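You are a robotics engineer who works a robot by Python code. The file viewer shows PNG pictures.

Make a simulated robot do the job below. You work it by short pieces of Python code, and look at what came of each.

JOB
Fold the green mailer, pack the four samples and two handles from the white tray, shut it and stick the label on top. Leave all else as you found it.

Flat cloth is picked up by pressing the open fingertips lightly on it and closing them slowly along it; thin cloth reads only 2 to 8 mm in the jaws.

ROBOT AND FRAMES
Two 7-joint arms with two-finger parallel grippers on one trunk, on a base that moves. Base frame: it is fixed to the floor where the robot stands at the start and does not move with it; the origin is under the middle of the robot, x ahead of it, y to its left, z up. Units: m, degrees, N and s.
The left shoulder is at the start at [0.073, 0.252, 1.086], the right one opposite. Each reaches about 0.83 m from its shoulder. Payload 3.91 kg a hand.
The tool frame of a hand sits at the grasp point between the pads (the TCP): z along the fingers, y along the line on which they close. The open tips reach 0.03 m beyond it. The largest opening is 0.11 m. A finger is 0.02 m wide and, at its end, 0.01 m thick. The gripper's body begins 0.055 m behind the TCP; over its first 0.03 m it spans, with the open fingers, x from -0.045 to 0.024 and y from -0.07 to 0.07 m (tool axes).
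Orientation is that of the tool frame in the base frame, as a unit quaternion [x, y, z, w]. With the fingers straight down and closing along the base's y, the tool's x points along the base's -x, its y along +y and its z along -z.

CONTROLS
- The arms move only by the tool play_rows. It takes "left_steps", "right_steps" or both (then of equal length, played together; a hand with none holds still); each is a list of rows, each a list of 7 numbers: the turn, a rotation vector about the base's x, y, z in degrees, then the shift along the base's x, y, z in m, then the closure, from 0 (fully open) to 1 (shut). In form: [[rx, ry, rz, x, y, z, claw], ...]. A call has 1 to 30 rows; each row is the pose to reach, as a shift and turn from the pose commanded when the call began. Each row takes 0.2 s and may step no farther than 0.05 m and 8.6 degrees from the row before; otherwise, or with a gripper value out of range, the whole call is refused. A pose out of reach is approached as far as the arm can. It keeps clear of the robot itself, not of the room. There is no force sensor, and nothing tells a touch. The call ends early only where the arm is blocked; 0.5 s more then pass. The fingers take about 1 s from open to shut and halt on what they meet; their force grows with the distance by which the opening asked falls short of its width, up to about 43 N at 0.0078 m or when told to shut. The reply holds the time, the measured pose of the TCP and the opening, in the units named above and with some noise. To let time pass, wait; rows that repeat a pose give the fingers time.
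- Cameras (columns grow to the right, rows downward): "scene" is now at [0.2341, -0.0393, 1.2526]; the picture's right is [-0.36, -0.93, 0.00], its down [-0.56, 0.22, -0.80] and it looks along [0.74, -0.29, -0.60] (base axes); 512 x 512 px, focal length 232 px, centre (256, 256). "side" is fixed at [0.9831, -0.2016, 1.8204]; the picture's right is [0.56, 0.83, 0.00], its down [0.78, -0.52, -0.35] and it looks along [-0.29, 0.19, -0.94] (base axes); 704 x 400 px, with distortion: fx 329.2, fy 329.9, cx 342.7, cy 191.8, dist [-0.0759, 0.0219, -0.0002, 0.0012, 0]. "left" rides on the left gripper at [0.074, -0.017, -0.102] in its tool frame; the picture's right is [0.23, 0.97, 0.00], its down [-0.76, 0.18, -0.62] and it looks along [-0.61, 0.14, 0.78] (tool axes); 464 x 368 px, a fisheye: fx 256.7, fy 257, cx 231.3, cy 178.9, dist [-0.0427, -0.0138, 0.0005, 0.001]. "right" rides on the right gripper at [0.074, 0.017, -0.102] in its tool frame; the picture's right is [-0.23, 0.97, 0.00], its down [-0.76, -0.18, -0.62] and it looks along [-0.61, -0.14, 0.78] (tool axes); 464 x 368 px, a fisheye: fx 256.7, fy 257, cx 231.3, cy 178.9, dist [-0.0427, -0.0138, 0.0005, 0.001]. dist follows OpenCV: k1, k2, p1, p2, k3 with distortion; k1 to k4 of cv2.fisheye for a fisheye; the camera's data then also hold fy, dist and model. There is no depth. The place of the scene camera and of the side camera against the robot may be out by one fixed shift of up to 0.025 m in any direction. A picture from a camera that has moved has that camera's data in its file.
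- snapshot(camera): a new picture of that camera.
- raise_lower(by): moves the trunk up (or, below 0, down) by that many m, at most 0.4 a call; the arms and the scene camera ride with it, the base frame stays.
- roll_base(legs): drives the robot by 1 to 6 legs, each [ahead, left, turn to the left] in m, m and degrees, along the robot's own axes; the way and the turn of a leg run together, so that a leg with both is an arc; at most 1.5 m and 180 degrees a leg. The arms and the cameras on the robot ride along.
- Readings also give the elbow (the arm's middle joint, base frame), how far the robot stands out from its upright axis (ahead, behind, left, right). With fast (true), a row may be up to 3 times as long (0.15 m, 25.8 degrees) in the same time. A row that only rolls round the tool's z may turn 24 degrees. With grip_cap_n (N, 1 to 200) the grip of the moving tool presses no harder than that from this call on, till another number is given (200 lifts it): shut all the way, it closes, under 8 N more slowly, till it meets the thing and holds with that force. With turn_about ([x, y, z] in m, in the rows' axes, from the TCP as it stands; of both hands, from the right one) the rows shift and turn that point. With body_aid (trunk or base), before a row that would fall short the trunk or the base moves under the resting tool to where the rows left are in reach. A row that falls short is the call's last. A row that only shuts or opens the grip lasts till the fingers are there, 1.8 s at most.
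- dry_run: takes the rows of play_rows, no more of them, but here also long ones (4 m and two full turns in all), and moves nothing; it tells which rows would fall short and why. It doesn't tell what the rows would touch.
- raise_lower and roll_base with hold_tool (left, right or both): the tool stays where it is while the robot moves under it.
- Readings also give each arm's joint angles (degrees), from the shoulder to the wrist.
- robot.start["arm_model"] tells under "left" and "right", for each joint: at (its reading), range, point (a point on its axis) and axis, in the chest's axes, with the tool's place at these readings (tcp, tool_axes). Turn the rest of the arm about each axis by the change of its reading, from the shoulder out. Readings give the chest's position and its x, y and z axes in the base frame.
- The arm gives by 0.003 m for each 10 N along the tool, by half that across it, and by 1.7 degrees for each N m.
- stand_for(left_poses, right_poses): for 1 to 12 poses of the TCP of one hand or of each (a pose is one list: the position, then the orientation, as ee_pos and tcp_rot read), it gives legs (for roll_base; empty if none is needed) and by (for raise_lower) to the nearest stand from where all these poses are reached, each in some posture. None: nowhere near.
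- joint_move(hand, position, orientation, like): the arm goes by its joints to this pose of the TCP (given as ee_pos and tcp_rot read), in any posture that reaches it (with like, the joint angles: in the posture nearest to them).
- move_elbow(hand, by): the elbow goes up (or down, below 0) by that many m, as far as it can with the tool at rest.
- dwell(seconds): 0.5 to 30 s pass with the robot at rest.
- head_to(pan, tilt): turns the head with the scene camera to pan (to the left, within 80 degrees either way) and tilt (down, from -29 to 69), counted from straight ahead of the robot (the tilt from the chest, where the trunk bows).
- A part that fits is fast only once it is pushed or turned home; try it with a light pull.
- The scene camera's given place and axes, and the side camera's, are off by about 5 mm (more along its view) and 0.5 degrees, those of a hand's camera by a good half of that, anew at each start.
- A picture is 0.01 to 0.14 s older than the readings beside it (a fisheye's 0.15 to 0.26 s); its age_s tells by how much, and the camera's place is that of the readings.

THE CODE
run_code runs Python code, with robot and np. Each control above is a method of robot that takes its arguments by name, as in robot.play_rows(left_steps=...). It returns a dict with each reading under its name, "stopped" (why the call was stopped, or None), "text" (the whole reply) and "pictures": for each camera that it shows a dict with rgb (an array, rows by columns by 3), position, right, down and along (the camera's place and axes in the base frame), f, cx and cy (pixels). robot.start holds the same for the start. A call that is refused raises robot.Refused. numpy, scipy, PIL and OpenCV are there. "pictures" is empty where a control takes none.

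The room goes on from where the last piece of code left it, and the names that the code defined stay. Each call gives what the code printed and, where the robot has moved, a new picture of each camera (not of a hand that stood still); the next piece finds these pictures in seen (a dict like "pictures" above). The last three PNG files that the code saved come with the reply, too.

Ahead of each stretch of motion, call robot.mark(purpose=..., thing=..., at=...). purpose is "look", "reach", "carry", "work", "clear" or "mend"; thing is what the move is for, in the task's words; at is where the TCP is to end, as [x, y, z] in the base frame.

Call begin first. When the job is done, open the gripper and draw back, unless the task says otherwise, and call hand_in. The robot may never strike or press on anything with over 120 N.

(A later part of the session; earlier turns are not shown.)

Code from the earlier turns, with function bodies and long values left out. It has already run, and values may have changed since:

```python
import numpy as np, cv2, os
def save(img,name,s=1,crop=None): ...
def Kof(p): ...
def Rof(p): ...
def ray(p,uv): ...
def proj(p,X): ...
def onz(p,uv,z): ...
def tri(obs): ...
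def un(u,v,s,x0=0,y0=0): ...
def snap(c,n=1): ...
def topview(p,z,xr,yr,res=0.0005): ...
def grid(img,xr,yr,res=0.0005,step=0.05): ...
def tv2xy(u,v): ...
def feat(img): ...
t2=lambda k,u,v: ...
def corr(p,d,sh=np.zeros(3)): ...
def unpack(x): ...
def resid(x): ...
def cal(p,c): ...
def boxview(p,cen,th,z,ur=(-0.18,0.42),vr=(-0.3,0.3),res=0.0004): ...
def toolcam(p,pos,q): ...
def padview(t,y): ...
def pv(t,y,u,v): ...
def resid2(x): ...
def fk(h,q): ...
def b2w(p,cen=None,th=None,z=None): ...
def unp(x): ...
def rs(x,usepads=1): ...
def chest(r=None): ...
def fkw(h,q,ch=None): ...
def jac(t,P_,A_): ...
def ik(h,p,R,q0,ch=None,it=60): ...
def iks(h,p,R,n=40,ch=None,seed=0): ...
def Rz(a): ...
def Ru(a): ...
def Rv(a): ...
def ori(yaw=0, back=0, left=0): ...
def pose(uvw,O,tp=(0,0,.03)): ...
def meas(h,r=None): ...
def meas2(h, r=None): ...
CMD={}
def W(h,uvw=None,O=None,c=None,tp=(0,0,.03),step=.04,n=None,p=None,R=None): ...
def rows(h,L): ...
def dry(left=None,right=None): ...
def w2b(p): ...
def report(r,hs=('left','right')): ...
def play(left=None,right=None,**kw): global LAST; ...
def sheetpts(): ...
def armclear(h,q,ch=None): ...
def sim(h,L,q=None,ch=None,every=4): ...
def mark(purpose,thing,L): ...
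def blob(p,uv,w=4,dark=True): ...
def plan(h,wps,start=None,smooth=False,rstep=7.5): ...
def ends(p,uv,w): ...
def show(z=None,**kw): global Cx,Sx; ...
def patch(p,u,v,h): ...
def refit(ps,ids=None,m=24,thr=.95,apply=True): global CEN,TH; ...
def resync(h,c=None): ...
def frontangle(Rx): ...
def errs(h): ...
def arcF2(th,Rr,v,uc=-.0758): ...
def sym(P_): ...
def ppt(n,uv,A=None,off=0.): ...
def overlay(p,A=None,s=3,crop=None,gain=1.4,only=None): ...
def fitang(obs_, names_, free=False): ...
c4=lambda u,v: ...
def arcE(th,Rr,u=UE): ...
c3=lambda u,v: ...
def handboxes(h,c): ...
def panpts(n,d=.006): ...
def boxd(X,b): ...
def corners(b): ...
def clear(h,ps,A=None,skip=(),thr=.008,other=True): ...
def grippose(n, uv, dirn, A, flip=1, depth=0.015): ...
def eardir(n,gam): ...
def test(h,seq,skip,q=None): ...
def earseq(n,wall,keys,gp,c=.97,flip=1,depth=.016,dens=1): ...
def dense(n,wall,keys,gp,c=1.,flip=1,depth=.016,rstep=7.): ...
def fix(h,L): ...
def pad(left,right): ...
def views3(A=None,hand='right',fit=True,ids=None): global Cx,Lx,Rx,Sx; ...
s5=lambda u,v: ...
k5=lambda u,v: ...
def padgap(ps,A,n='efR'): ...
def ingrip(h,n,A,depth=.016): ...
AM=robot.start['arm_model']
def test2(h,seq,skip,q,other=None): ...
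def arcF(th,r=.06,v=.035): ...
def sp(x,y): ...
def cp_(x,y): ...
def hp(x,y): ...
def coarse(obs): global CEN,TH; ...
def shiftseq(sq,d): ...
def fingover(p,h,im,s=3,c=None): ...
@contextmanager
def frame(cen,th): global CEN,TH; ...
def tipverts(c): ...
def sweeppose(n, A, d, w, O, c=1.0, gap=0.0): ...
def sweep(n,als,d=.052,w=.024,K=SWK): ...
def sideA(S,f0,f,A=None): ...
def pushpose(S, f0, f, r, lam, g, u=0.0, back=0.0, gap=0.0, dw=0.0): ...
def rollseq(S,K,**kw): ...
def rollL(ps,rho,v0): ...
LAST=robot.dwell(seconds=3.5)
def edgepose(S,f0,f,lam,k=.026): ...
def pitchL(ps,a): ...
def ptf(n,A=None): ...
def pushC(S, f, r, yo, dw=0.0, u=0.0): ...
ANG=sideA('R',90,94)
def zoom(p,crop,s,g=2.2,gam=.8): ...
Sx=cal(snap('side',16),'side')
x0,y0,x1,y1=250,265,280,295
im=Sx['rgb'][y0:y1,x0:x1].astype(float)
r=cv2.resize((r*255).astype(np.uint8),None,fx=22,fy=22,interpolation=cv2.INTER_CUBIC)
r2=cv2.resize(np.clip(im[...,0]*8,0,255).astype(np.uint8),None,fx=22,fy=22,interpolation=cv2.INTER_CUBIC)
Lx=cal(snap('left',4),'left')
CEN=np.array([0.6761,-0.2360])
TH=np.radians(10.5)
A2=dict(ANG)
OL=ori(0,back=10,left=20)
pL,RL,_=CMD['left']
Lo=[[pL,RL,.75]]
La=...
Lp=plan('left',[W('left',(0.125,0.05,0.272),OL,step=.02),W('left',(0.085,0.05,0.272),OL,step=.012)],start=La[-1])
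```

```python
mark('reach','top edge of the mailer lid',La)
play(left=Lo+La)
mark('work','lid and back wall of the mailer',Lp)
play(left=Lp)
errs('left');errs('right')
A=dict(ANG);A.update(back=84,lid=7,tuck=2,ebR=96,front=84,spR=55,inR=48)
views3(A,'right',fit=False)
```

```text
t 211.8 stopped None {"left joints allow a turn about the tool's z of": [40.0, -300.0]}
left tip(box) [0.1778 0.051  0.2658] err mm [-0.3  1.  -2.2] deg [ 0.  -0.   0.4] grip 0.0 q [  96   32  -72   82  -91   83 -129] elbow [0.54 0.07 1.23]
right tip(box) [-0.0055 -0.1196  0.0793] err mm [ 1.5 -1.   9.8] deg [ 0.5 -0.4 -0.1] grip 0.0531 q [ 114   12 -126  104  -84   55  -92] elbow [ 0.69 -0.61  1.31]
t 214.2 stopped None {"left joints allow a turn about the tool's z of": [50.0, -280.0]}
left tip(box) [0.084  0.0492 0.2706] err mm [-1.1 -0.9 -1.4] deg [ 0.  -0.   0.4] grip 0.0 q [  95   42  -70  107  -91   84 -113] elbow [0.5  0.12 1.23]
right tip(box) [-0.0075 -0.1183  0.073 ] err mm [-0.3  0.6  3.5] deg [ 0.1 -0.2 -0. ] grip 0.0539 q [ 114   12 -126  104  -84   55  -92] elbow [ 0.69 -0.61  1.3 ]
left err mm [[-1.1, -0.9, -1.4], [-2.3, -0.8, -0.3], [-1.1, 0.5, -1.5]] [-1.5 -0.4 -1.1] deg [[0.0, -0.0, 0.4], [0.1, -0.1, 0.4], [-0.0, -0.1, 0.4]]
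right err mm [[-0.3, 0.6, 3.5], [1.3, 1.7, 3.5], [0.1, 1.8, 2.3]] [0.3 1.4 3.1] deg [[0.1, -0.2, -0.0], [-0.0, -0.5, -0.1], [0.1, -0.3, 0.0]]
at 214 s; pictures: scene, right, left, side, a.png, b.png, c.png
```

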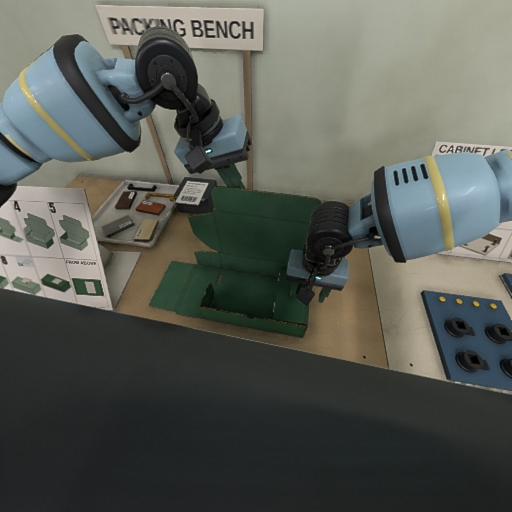

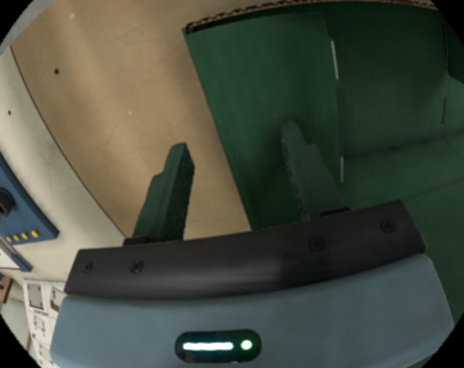

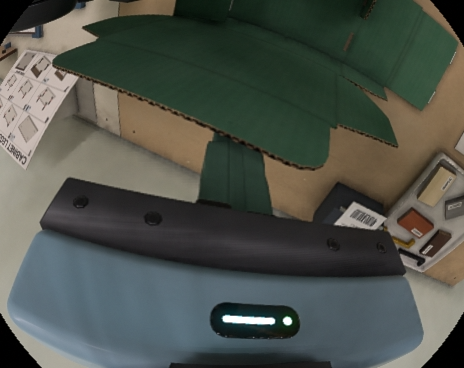

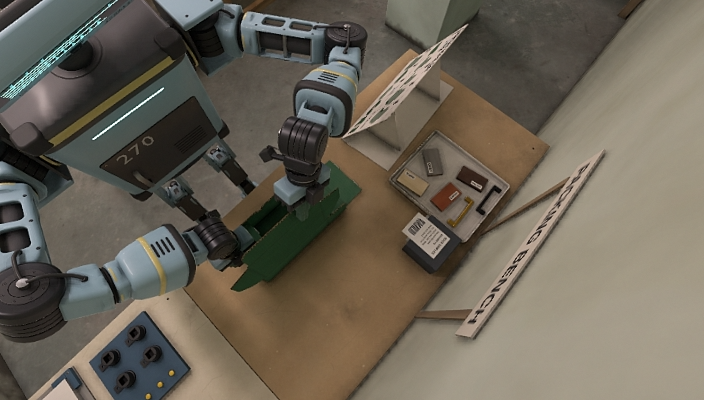

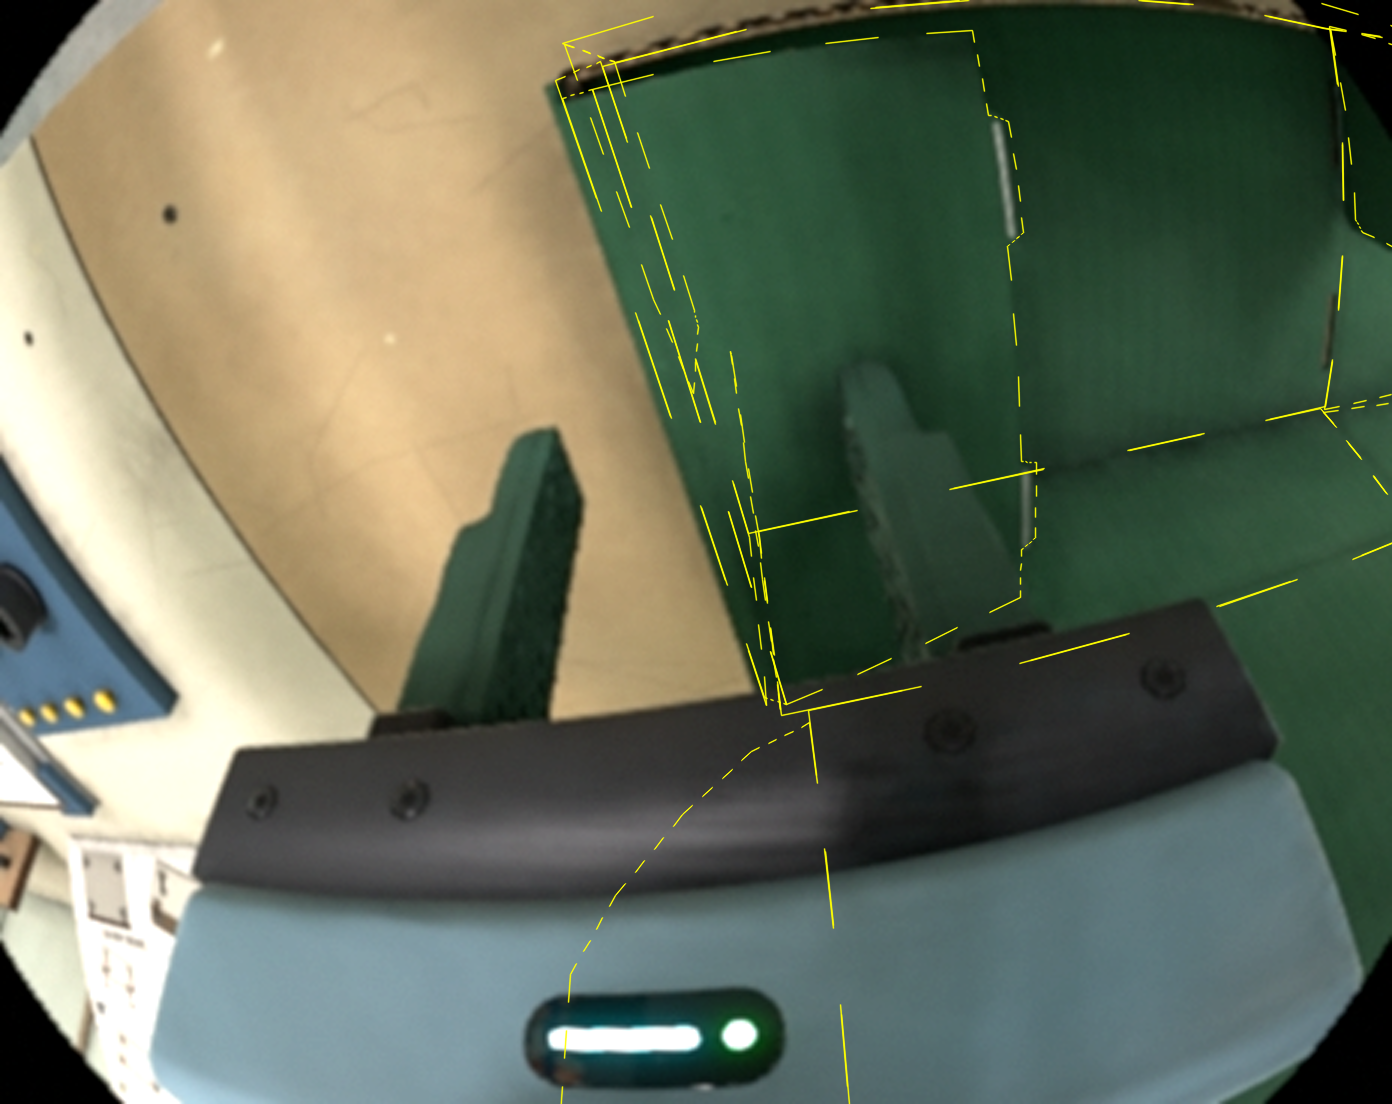

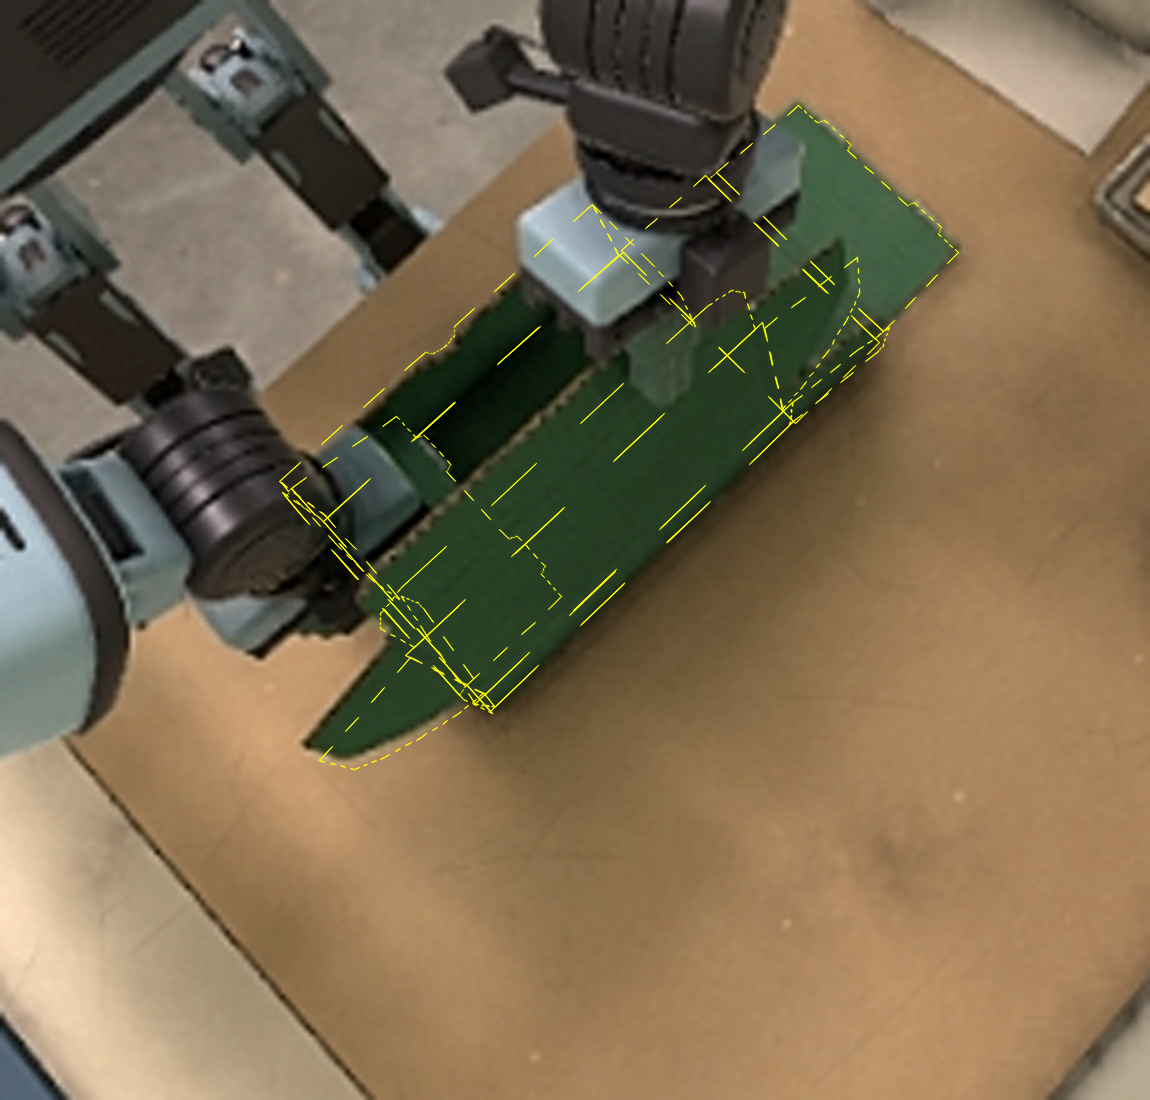

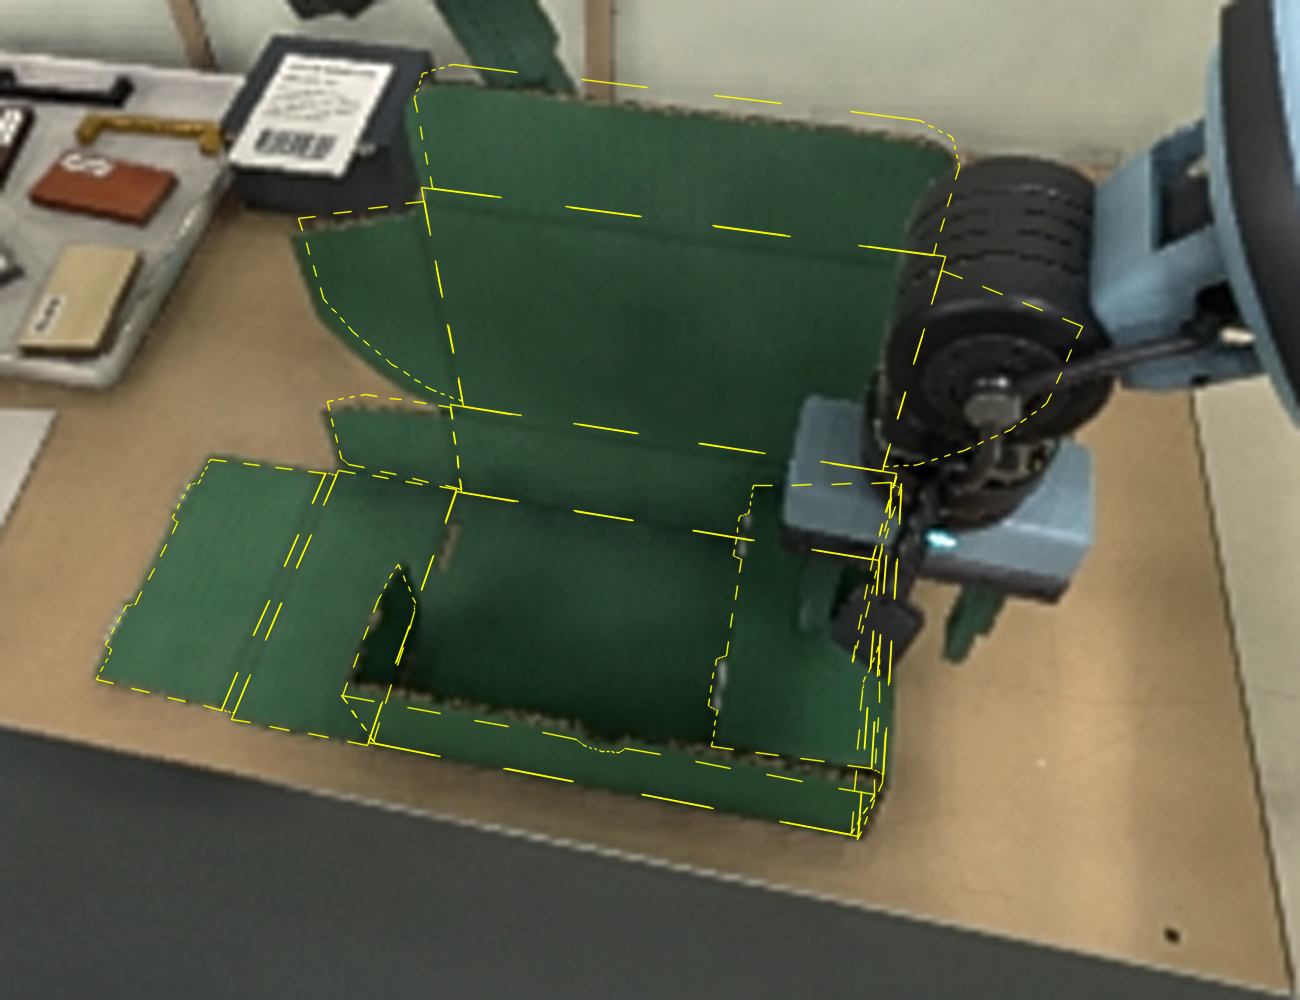

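```python
ANG.update(back=88,lid=6,tuck=1,ebR=94,front=88.5,outR=90)
seq=[pushC('R',f,r,yo,dw=dw,u=-.0075) for f,r,yo,dw in [(122,.030,.128,-.003),(137,.032,.1255,-.003),(146,.040,.1245,-.003),(151,.049,.1245,-.002),(154,.056,.1245,-.001)]]
for s in seq: print(s[0],w2b(s[2][0]).round(4),round(.11*(1-s[2][2]),4),clear('right',s[2],s[1],skip=('inR','outR','spR')))
L=plan('right',[W('right',p=s[2][0],R=s[2][1],c=s[2][2],step=.006) for s in seq])
print(len(L))
mark('work','right inner side wall of the mailer',L)
play(right=L)
errs('right')
views3(seq[-1][1],'right',fit=False)
```

```text
(90, 122) [-0.0075 -0.1091  0.0896] 0.0378 {}
(90, 137) [-0.0075 -0.1094  0.081 ] 0.0323 {'tip-1/efR': 6}
(90, 146) [-0.0075 -0.1084  0.0706] 0.0321 {'tip-1/efR': 5, 'fing-1/efR': 8}
(90, 151) [-0.0075 -0.1077  0.0615] 0.0337 {'tip-1/efR': 5, 'fing-1/efR': 5}
(90, 154) [-0.0075 -0.1072  0.0548] 0.0345 {'tip-1/efR': 5, 'fing-1/efR': 5}
11
t 216.7 stopped None {"right joints allow a turn about the tool's z of": [270.0, -80.0]}
left tip(box) [0.0841 0.0492 0.2702] err mm [-1.  -0.9 -1.8] deg [ 0.  -0.   0.4] grip 0.0 q [  94   42  -70  107  -91   84 -113] elbow [0.5  0.12 1.23]
right tip(box) [-0.0082 -0.1061  0.0257] err mm [-0.7  0.9  0.9] deg [ 0.4  0.1 -0.1] grip 0.0345 q [ 108    8 -128   99  -88   52  -93] elbow [ 0.69 -0.59  1.27]
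right err mm [[-0.7, 0.9, 0.9], [-0.1, 1.7, 2.6], [-0.1, 0.6, 1.7]] [-0.3  1.1  1.7] deg [[0.4, 0.1, -0.1], [0.1, -0.0, -0.0], [0.2, -0.1, -0.0]]
at 217 s; pictures: scene, right, side, a.png, b.png, c.png
```

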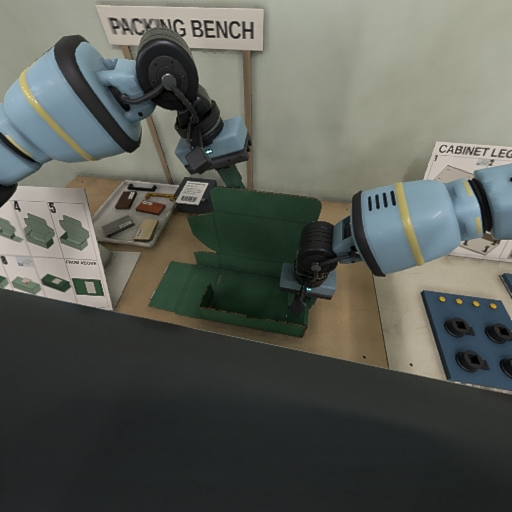

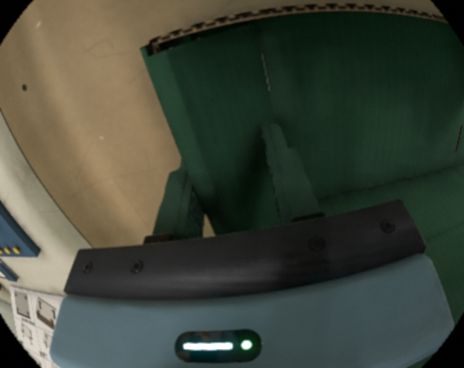

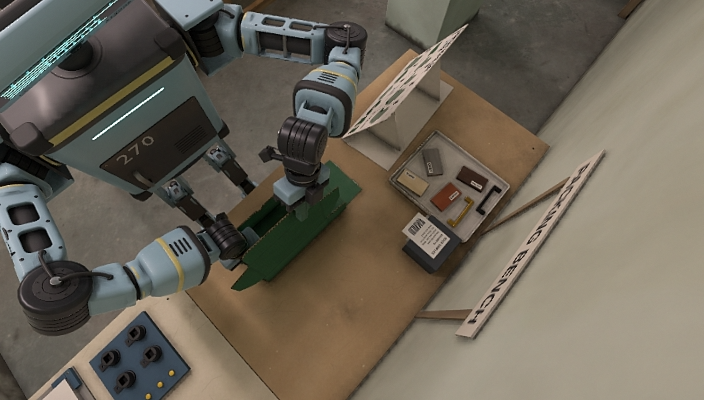

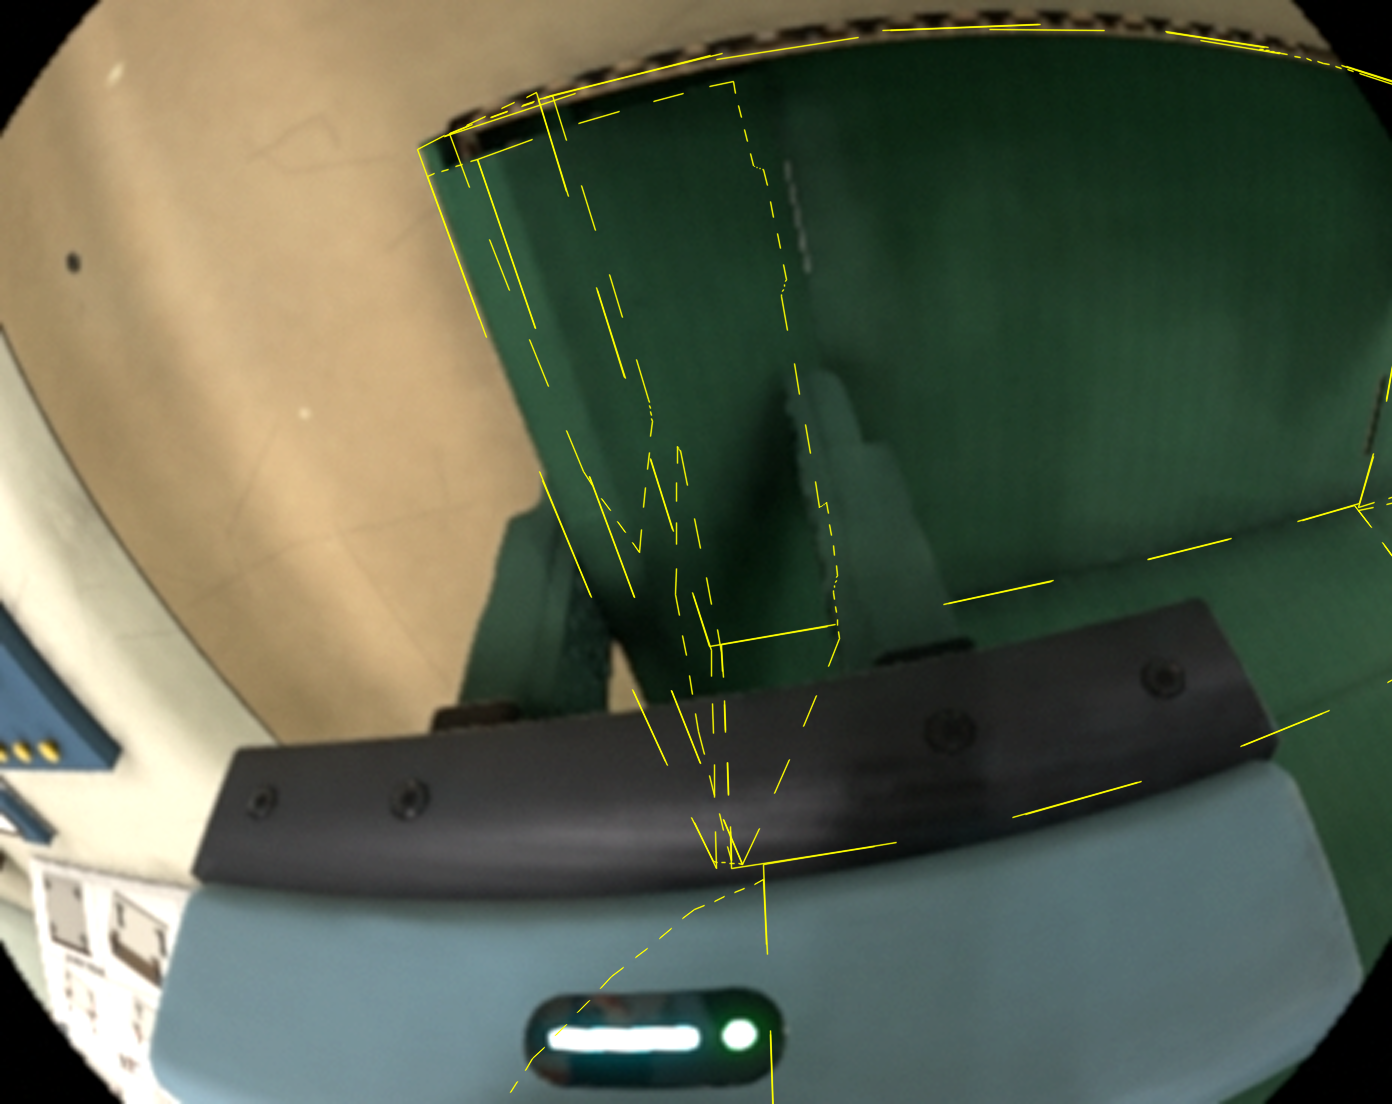

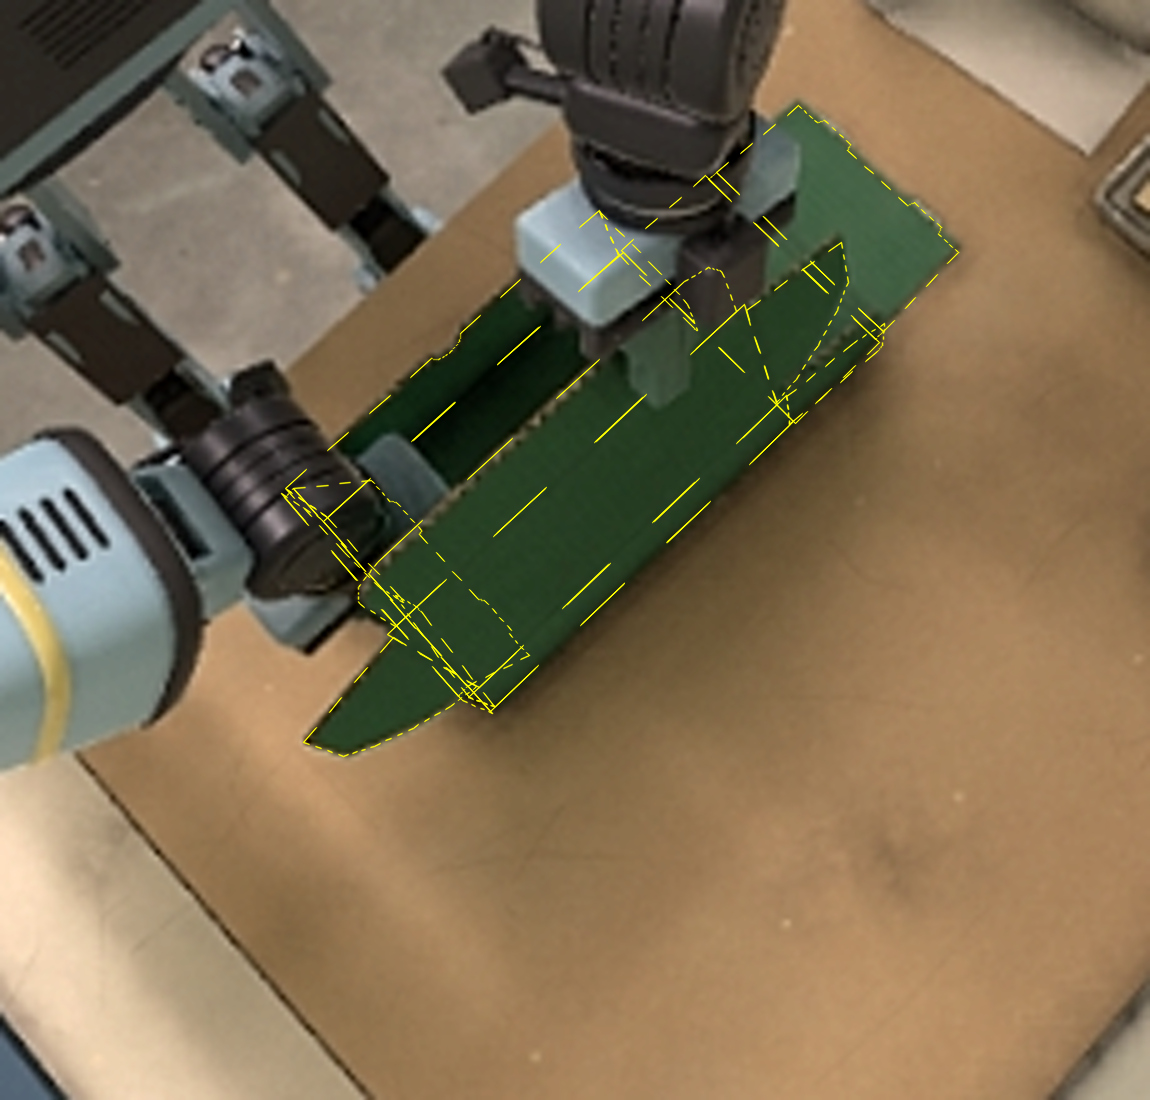

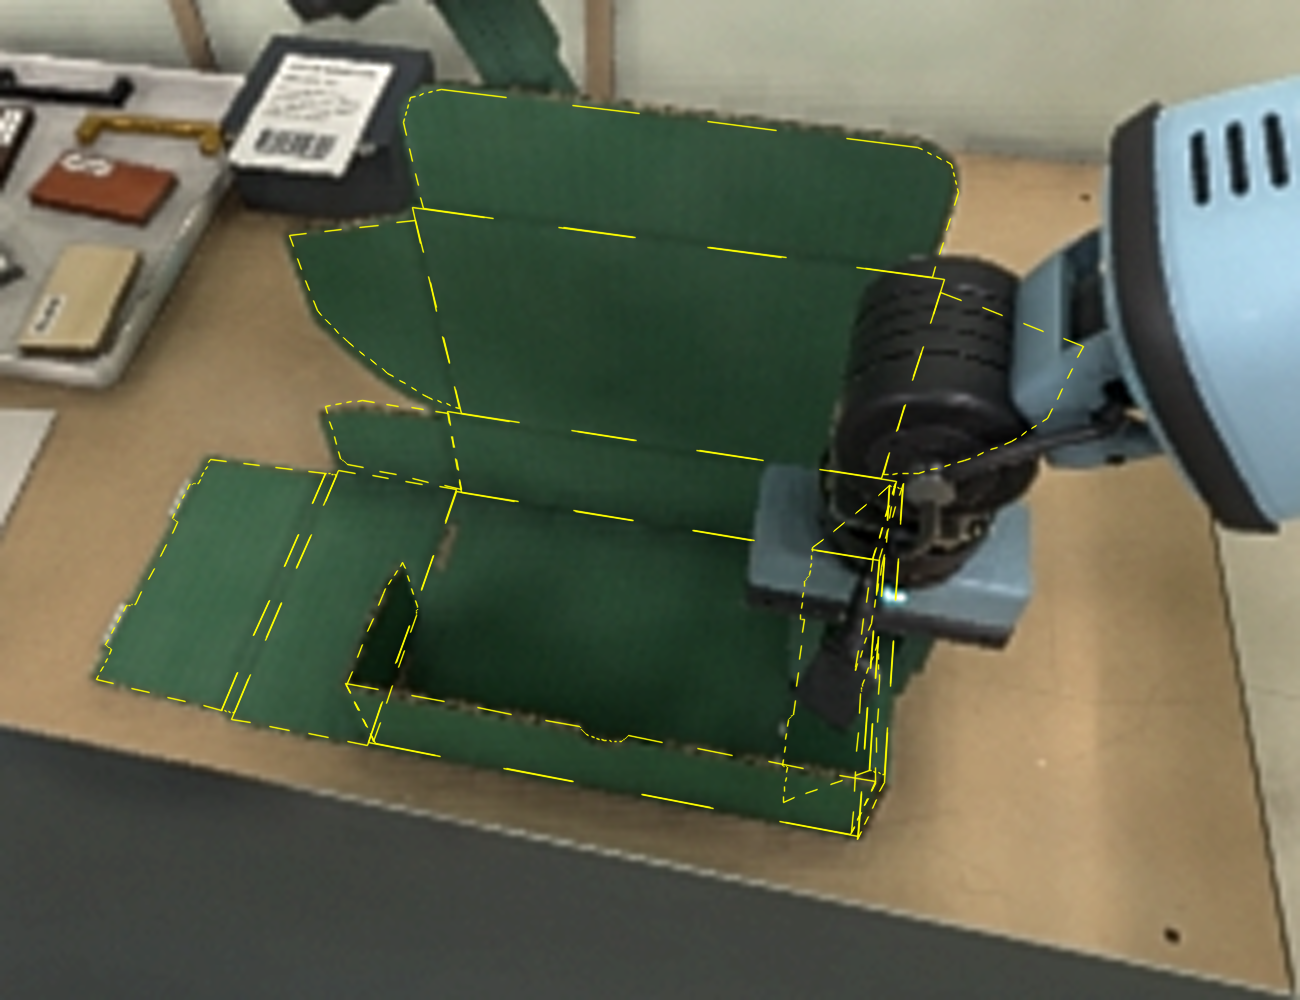

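```python
O0=ori(0)
L=plan('right',[W('right',(-.0075,-.1145,.0250),O0,c=1-.019/.11,n=3),W('right',(-.0075,-.1190,.0255),O0,c=1-.006/.11,n=3),W('right',(-.0075,-.1190,.0255),O0,n=2)])
mark('work','right inner side wall of the mailer',L)
play(right=L,grip_cap_n=25)
errs('right')
ANG.update(spR=90,inR=90)
views3(ANG,'right',fit=False)
```

```text
t 218.6 stopped None {"right joints allow a turn about the tool's z of": [270.0, -70.0]}
left tip(box) [0.0837 0.0492 0.2703] err mm [-1.4 -0.8 -1.7] deg [ 0.  -0.   0.4] grip 0.0 q [  94   42  -70  107  -91   84 -113] elbow [0.5  0.12 1.23]
right tip(box) [-0.0072 -0.1191  0.0279] err mm [ 0.3 -0.7  2.4] deg [ 1.1 -0.1  0.1] grip 0.0197 q [ 108   11 -128  101  -89   51  -94] elbow [ 0.69 -0.6   1.27]
right err mm [[0.3, -0.7, 2.4], [0.7, 0.3, 1.6], [0.3, 0.2, 0.8]] [ 0.4 -0.1  1.6] deg [[1.1, -0.1, 0.1], [1.0, -0.2, 0.1], [1.2, -0.1, 0.1]]
at 219 s; pictures: scene, right, side, a.png, b.png, c.png
```

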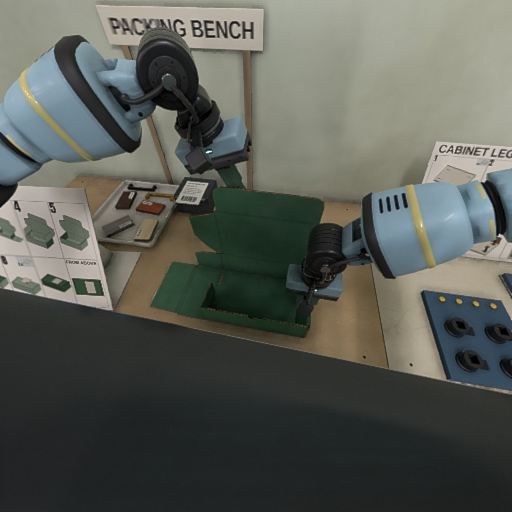

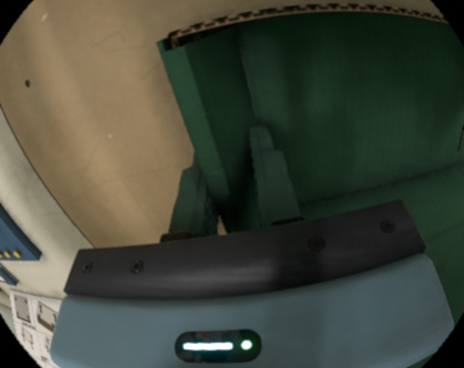

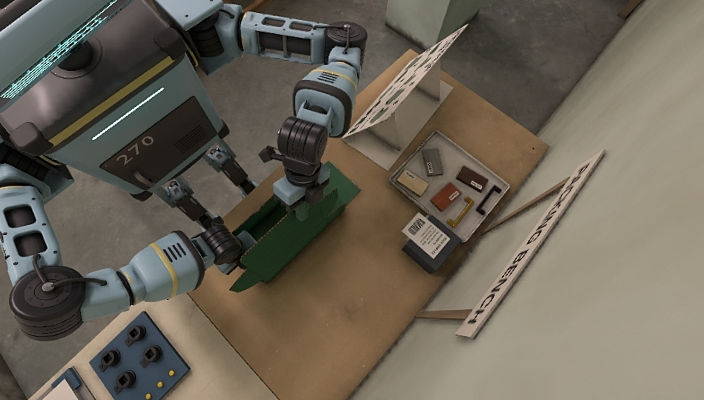

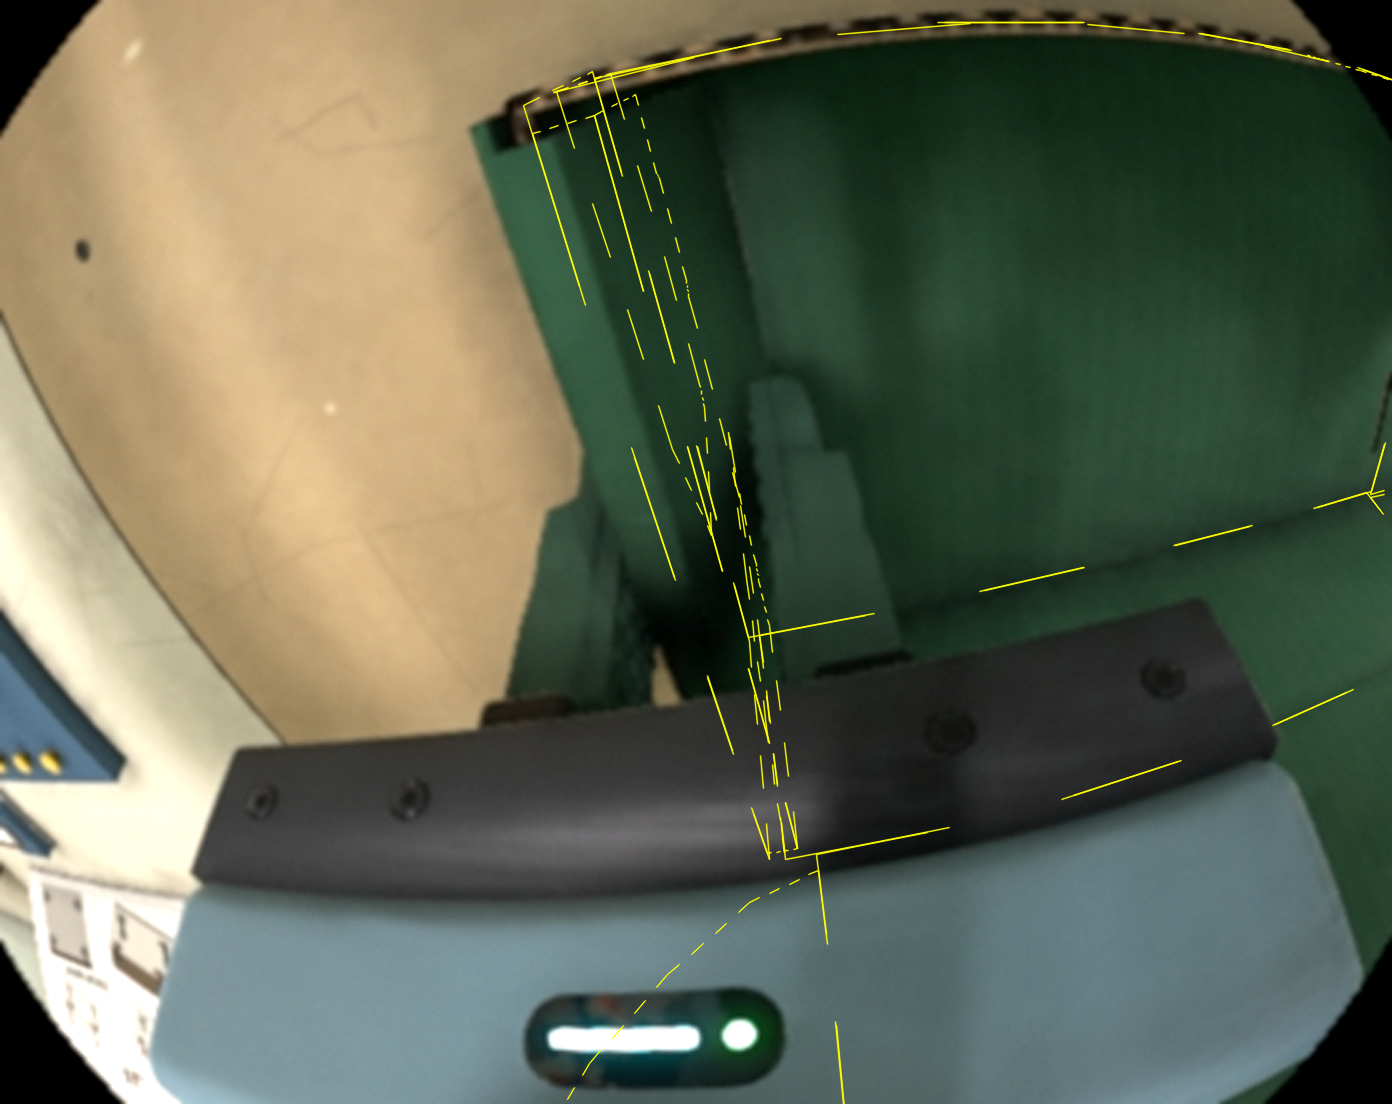

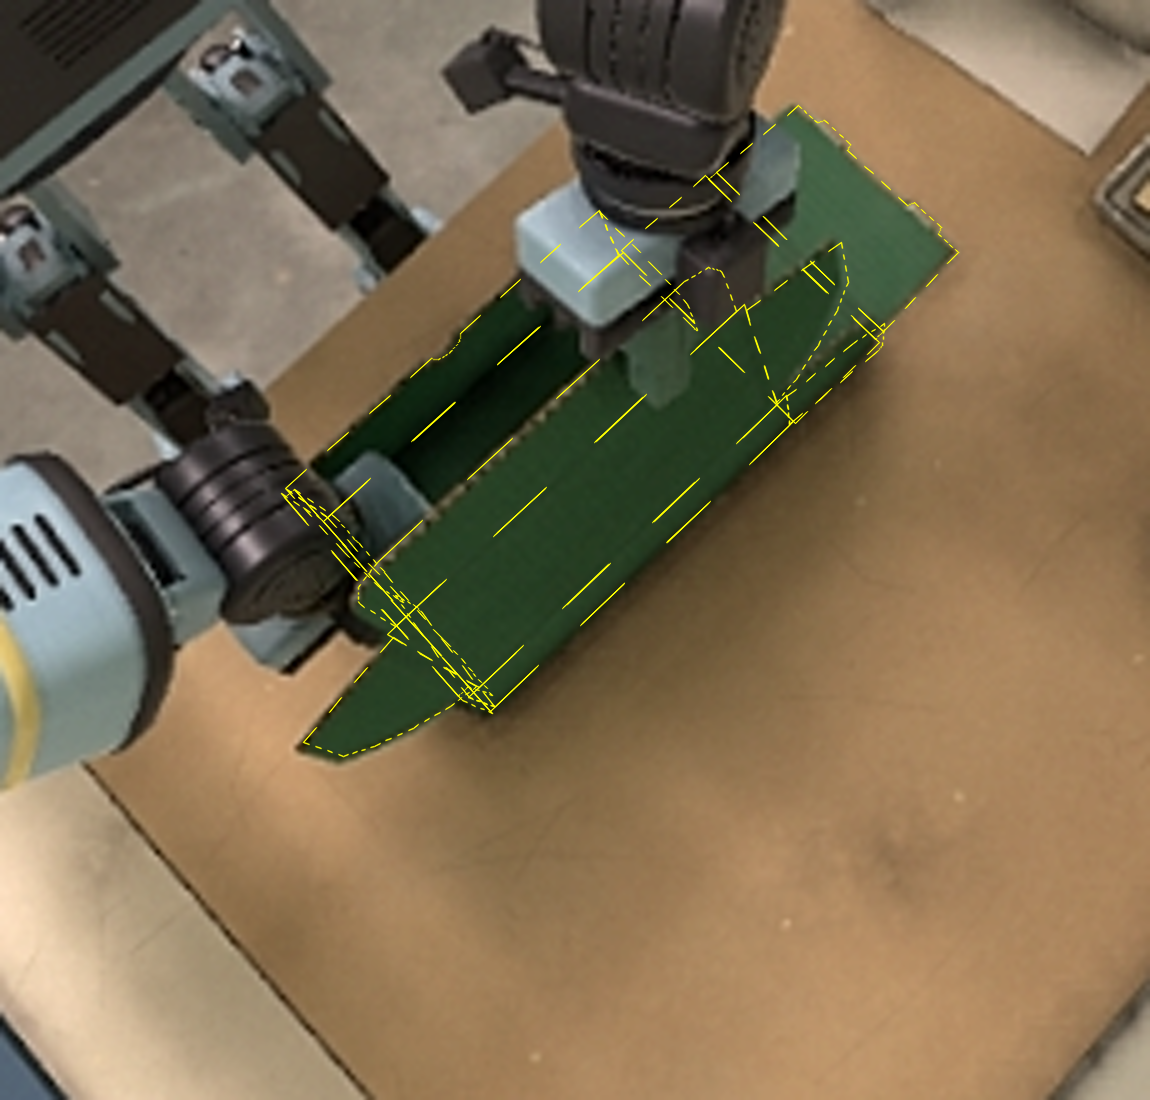

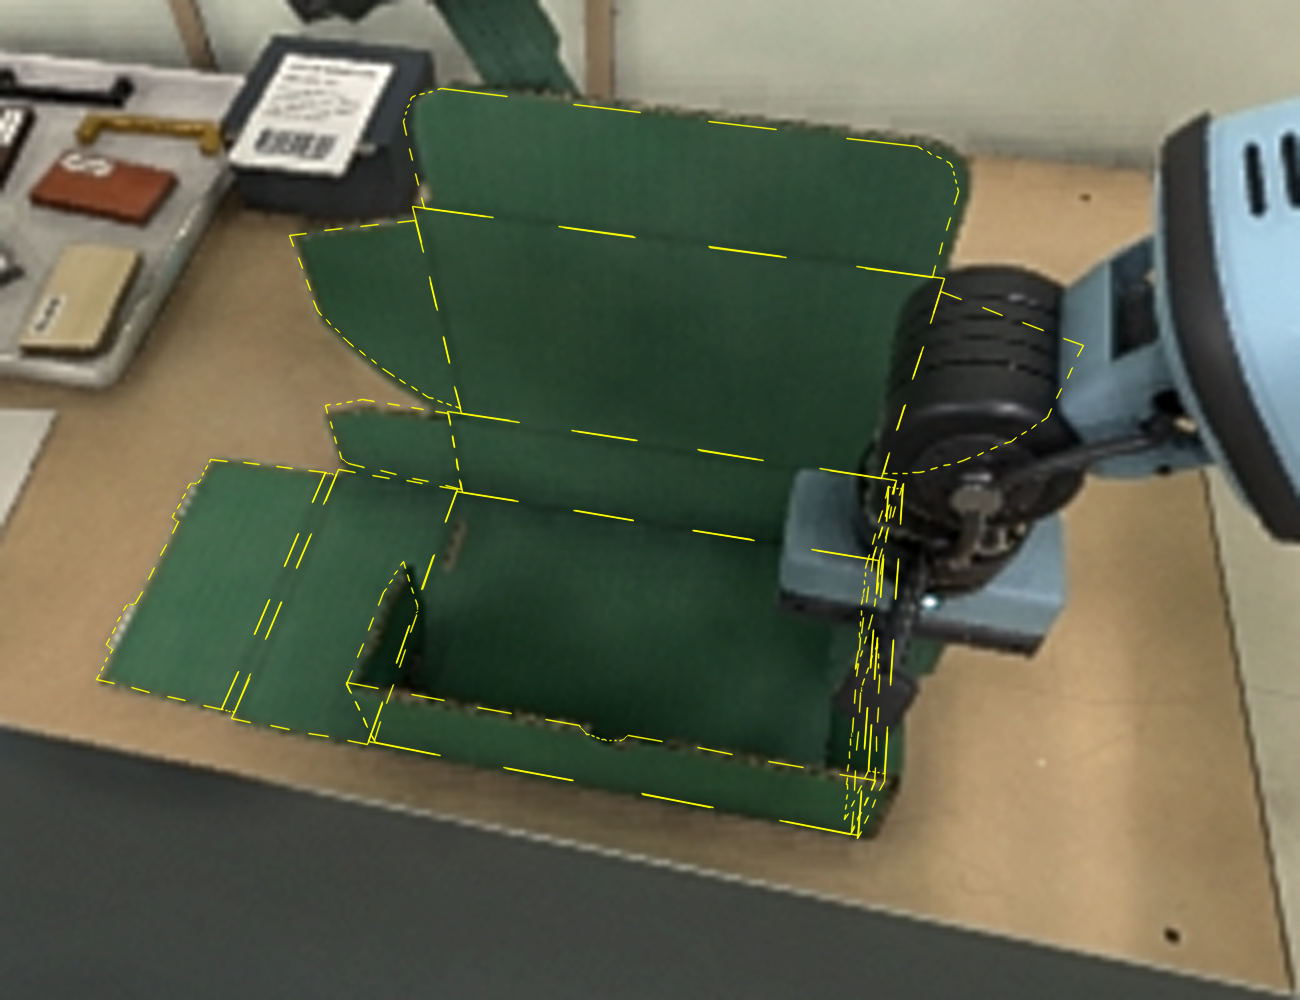

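```python
p,R,c=CMD['right']
play(right=[[p,R,1.0]]*3,grip_cap_n=42)
errs('right')
views3(ANG,'right',fit=False)
```

```text
t 219.6 stopped None {"right joints allow a turn about the tool's z of": [270.0, -70.0]}
left tip(box) [0.0827 0.0493 0.2697] err mm [-2.4 -0.7 -2.3] deg [ 0.  -0.   0.4] grip 0.0 q [  94   41  -70  107  -91   84 -113] elbow [0.5  0.12 1.23]
right tip(box) [-0.0078 -0.1202  0.027 ] err mm [-0.3 -1.1  1.5] deg [-0.1 -0.1  0.2] grip 0.0085 q [ 109   10 -129  101  -88   52  -93] elbow [ 0.69 -0.6   1.28]
right err mm [[-0.3, -1.1, 1.5], [1.0, 0.3, 2.6], [-0.0, -0.6, 0.6]] [ 0.2 -0.4  1.6] deg [[-0.1, -0.1, 0.2], [-0.3, -0.2, 0.0], [-0.2, -0.1, 0.1]]
at 220 s; pictures: scene, right, side, a.png, b.png, c.png
```

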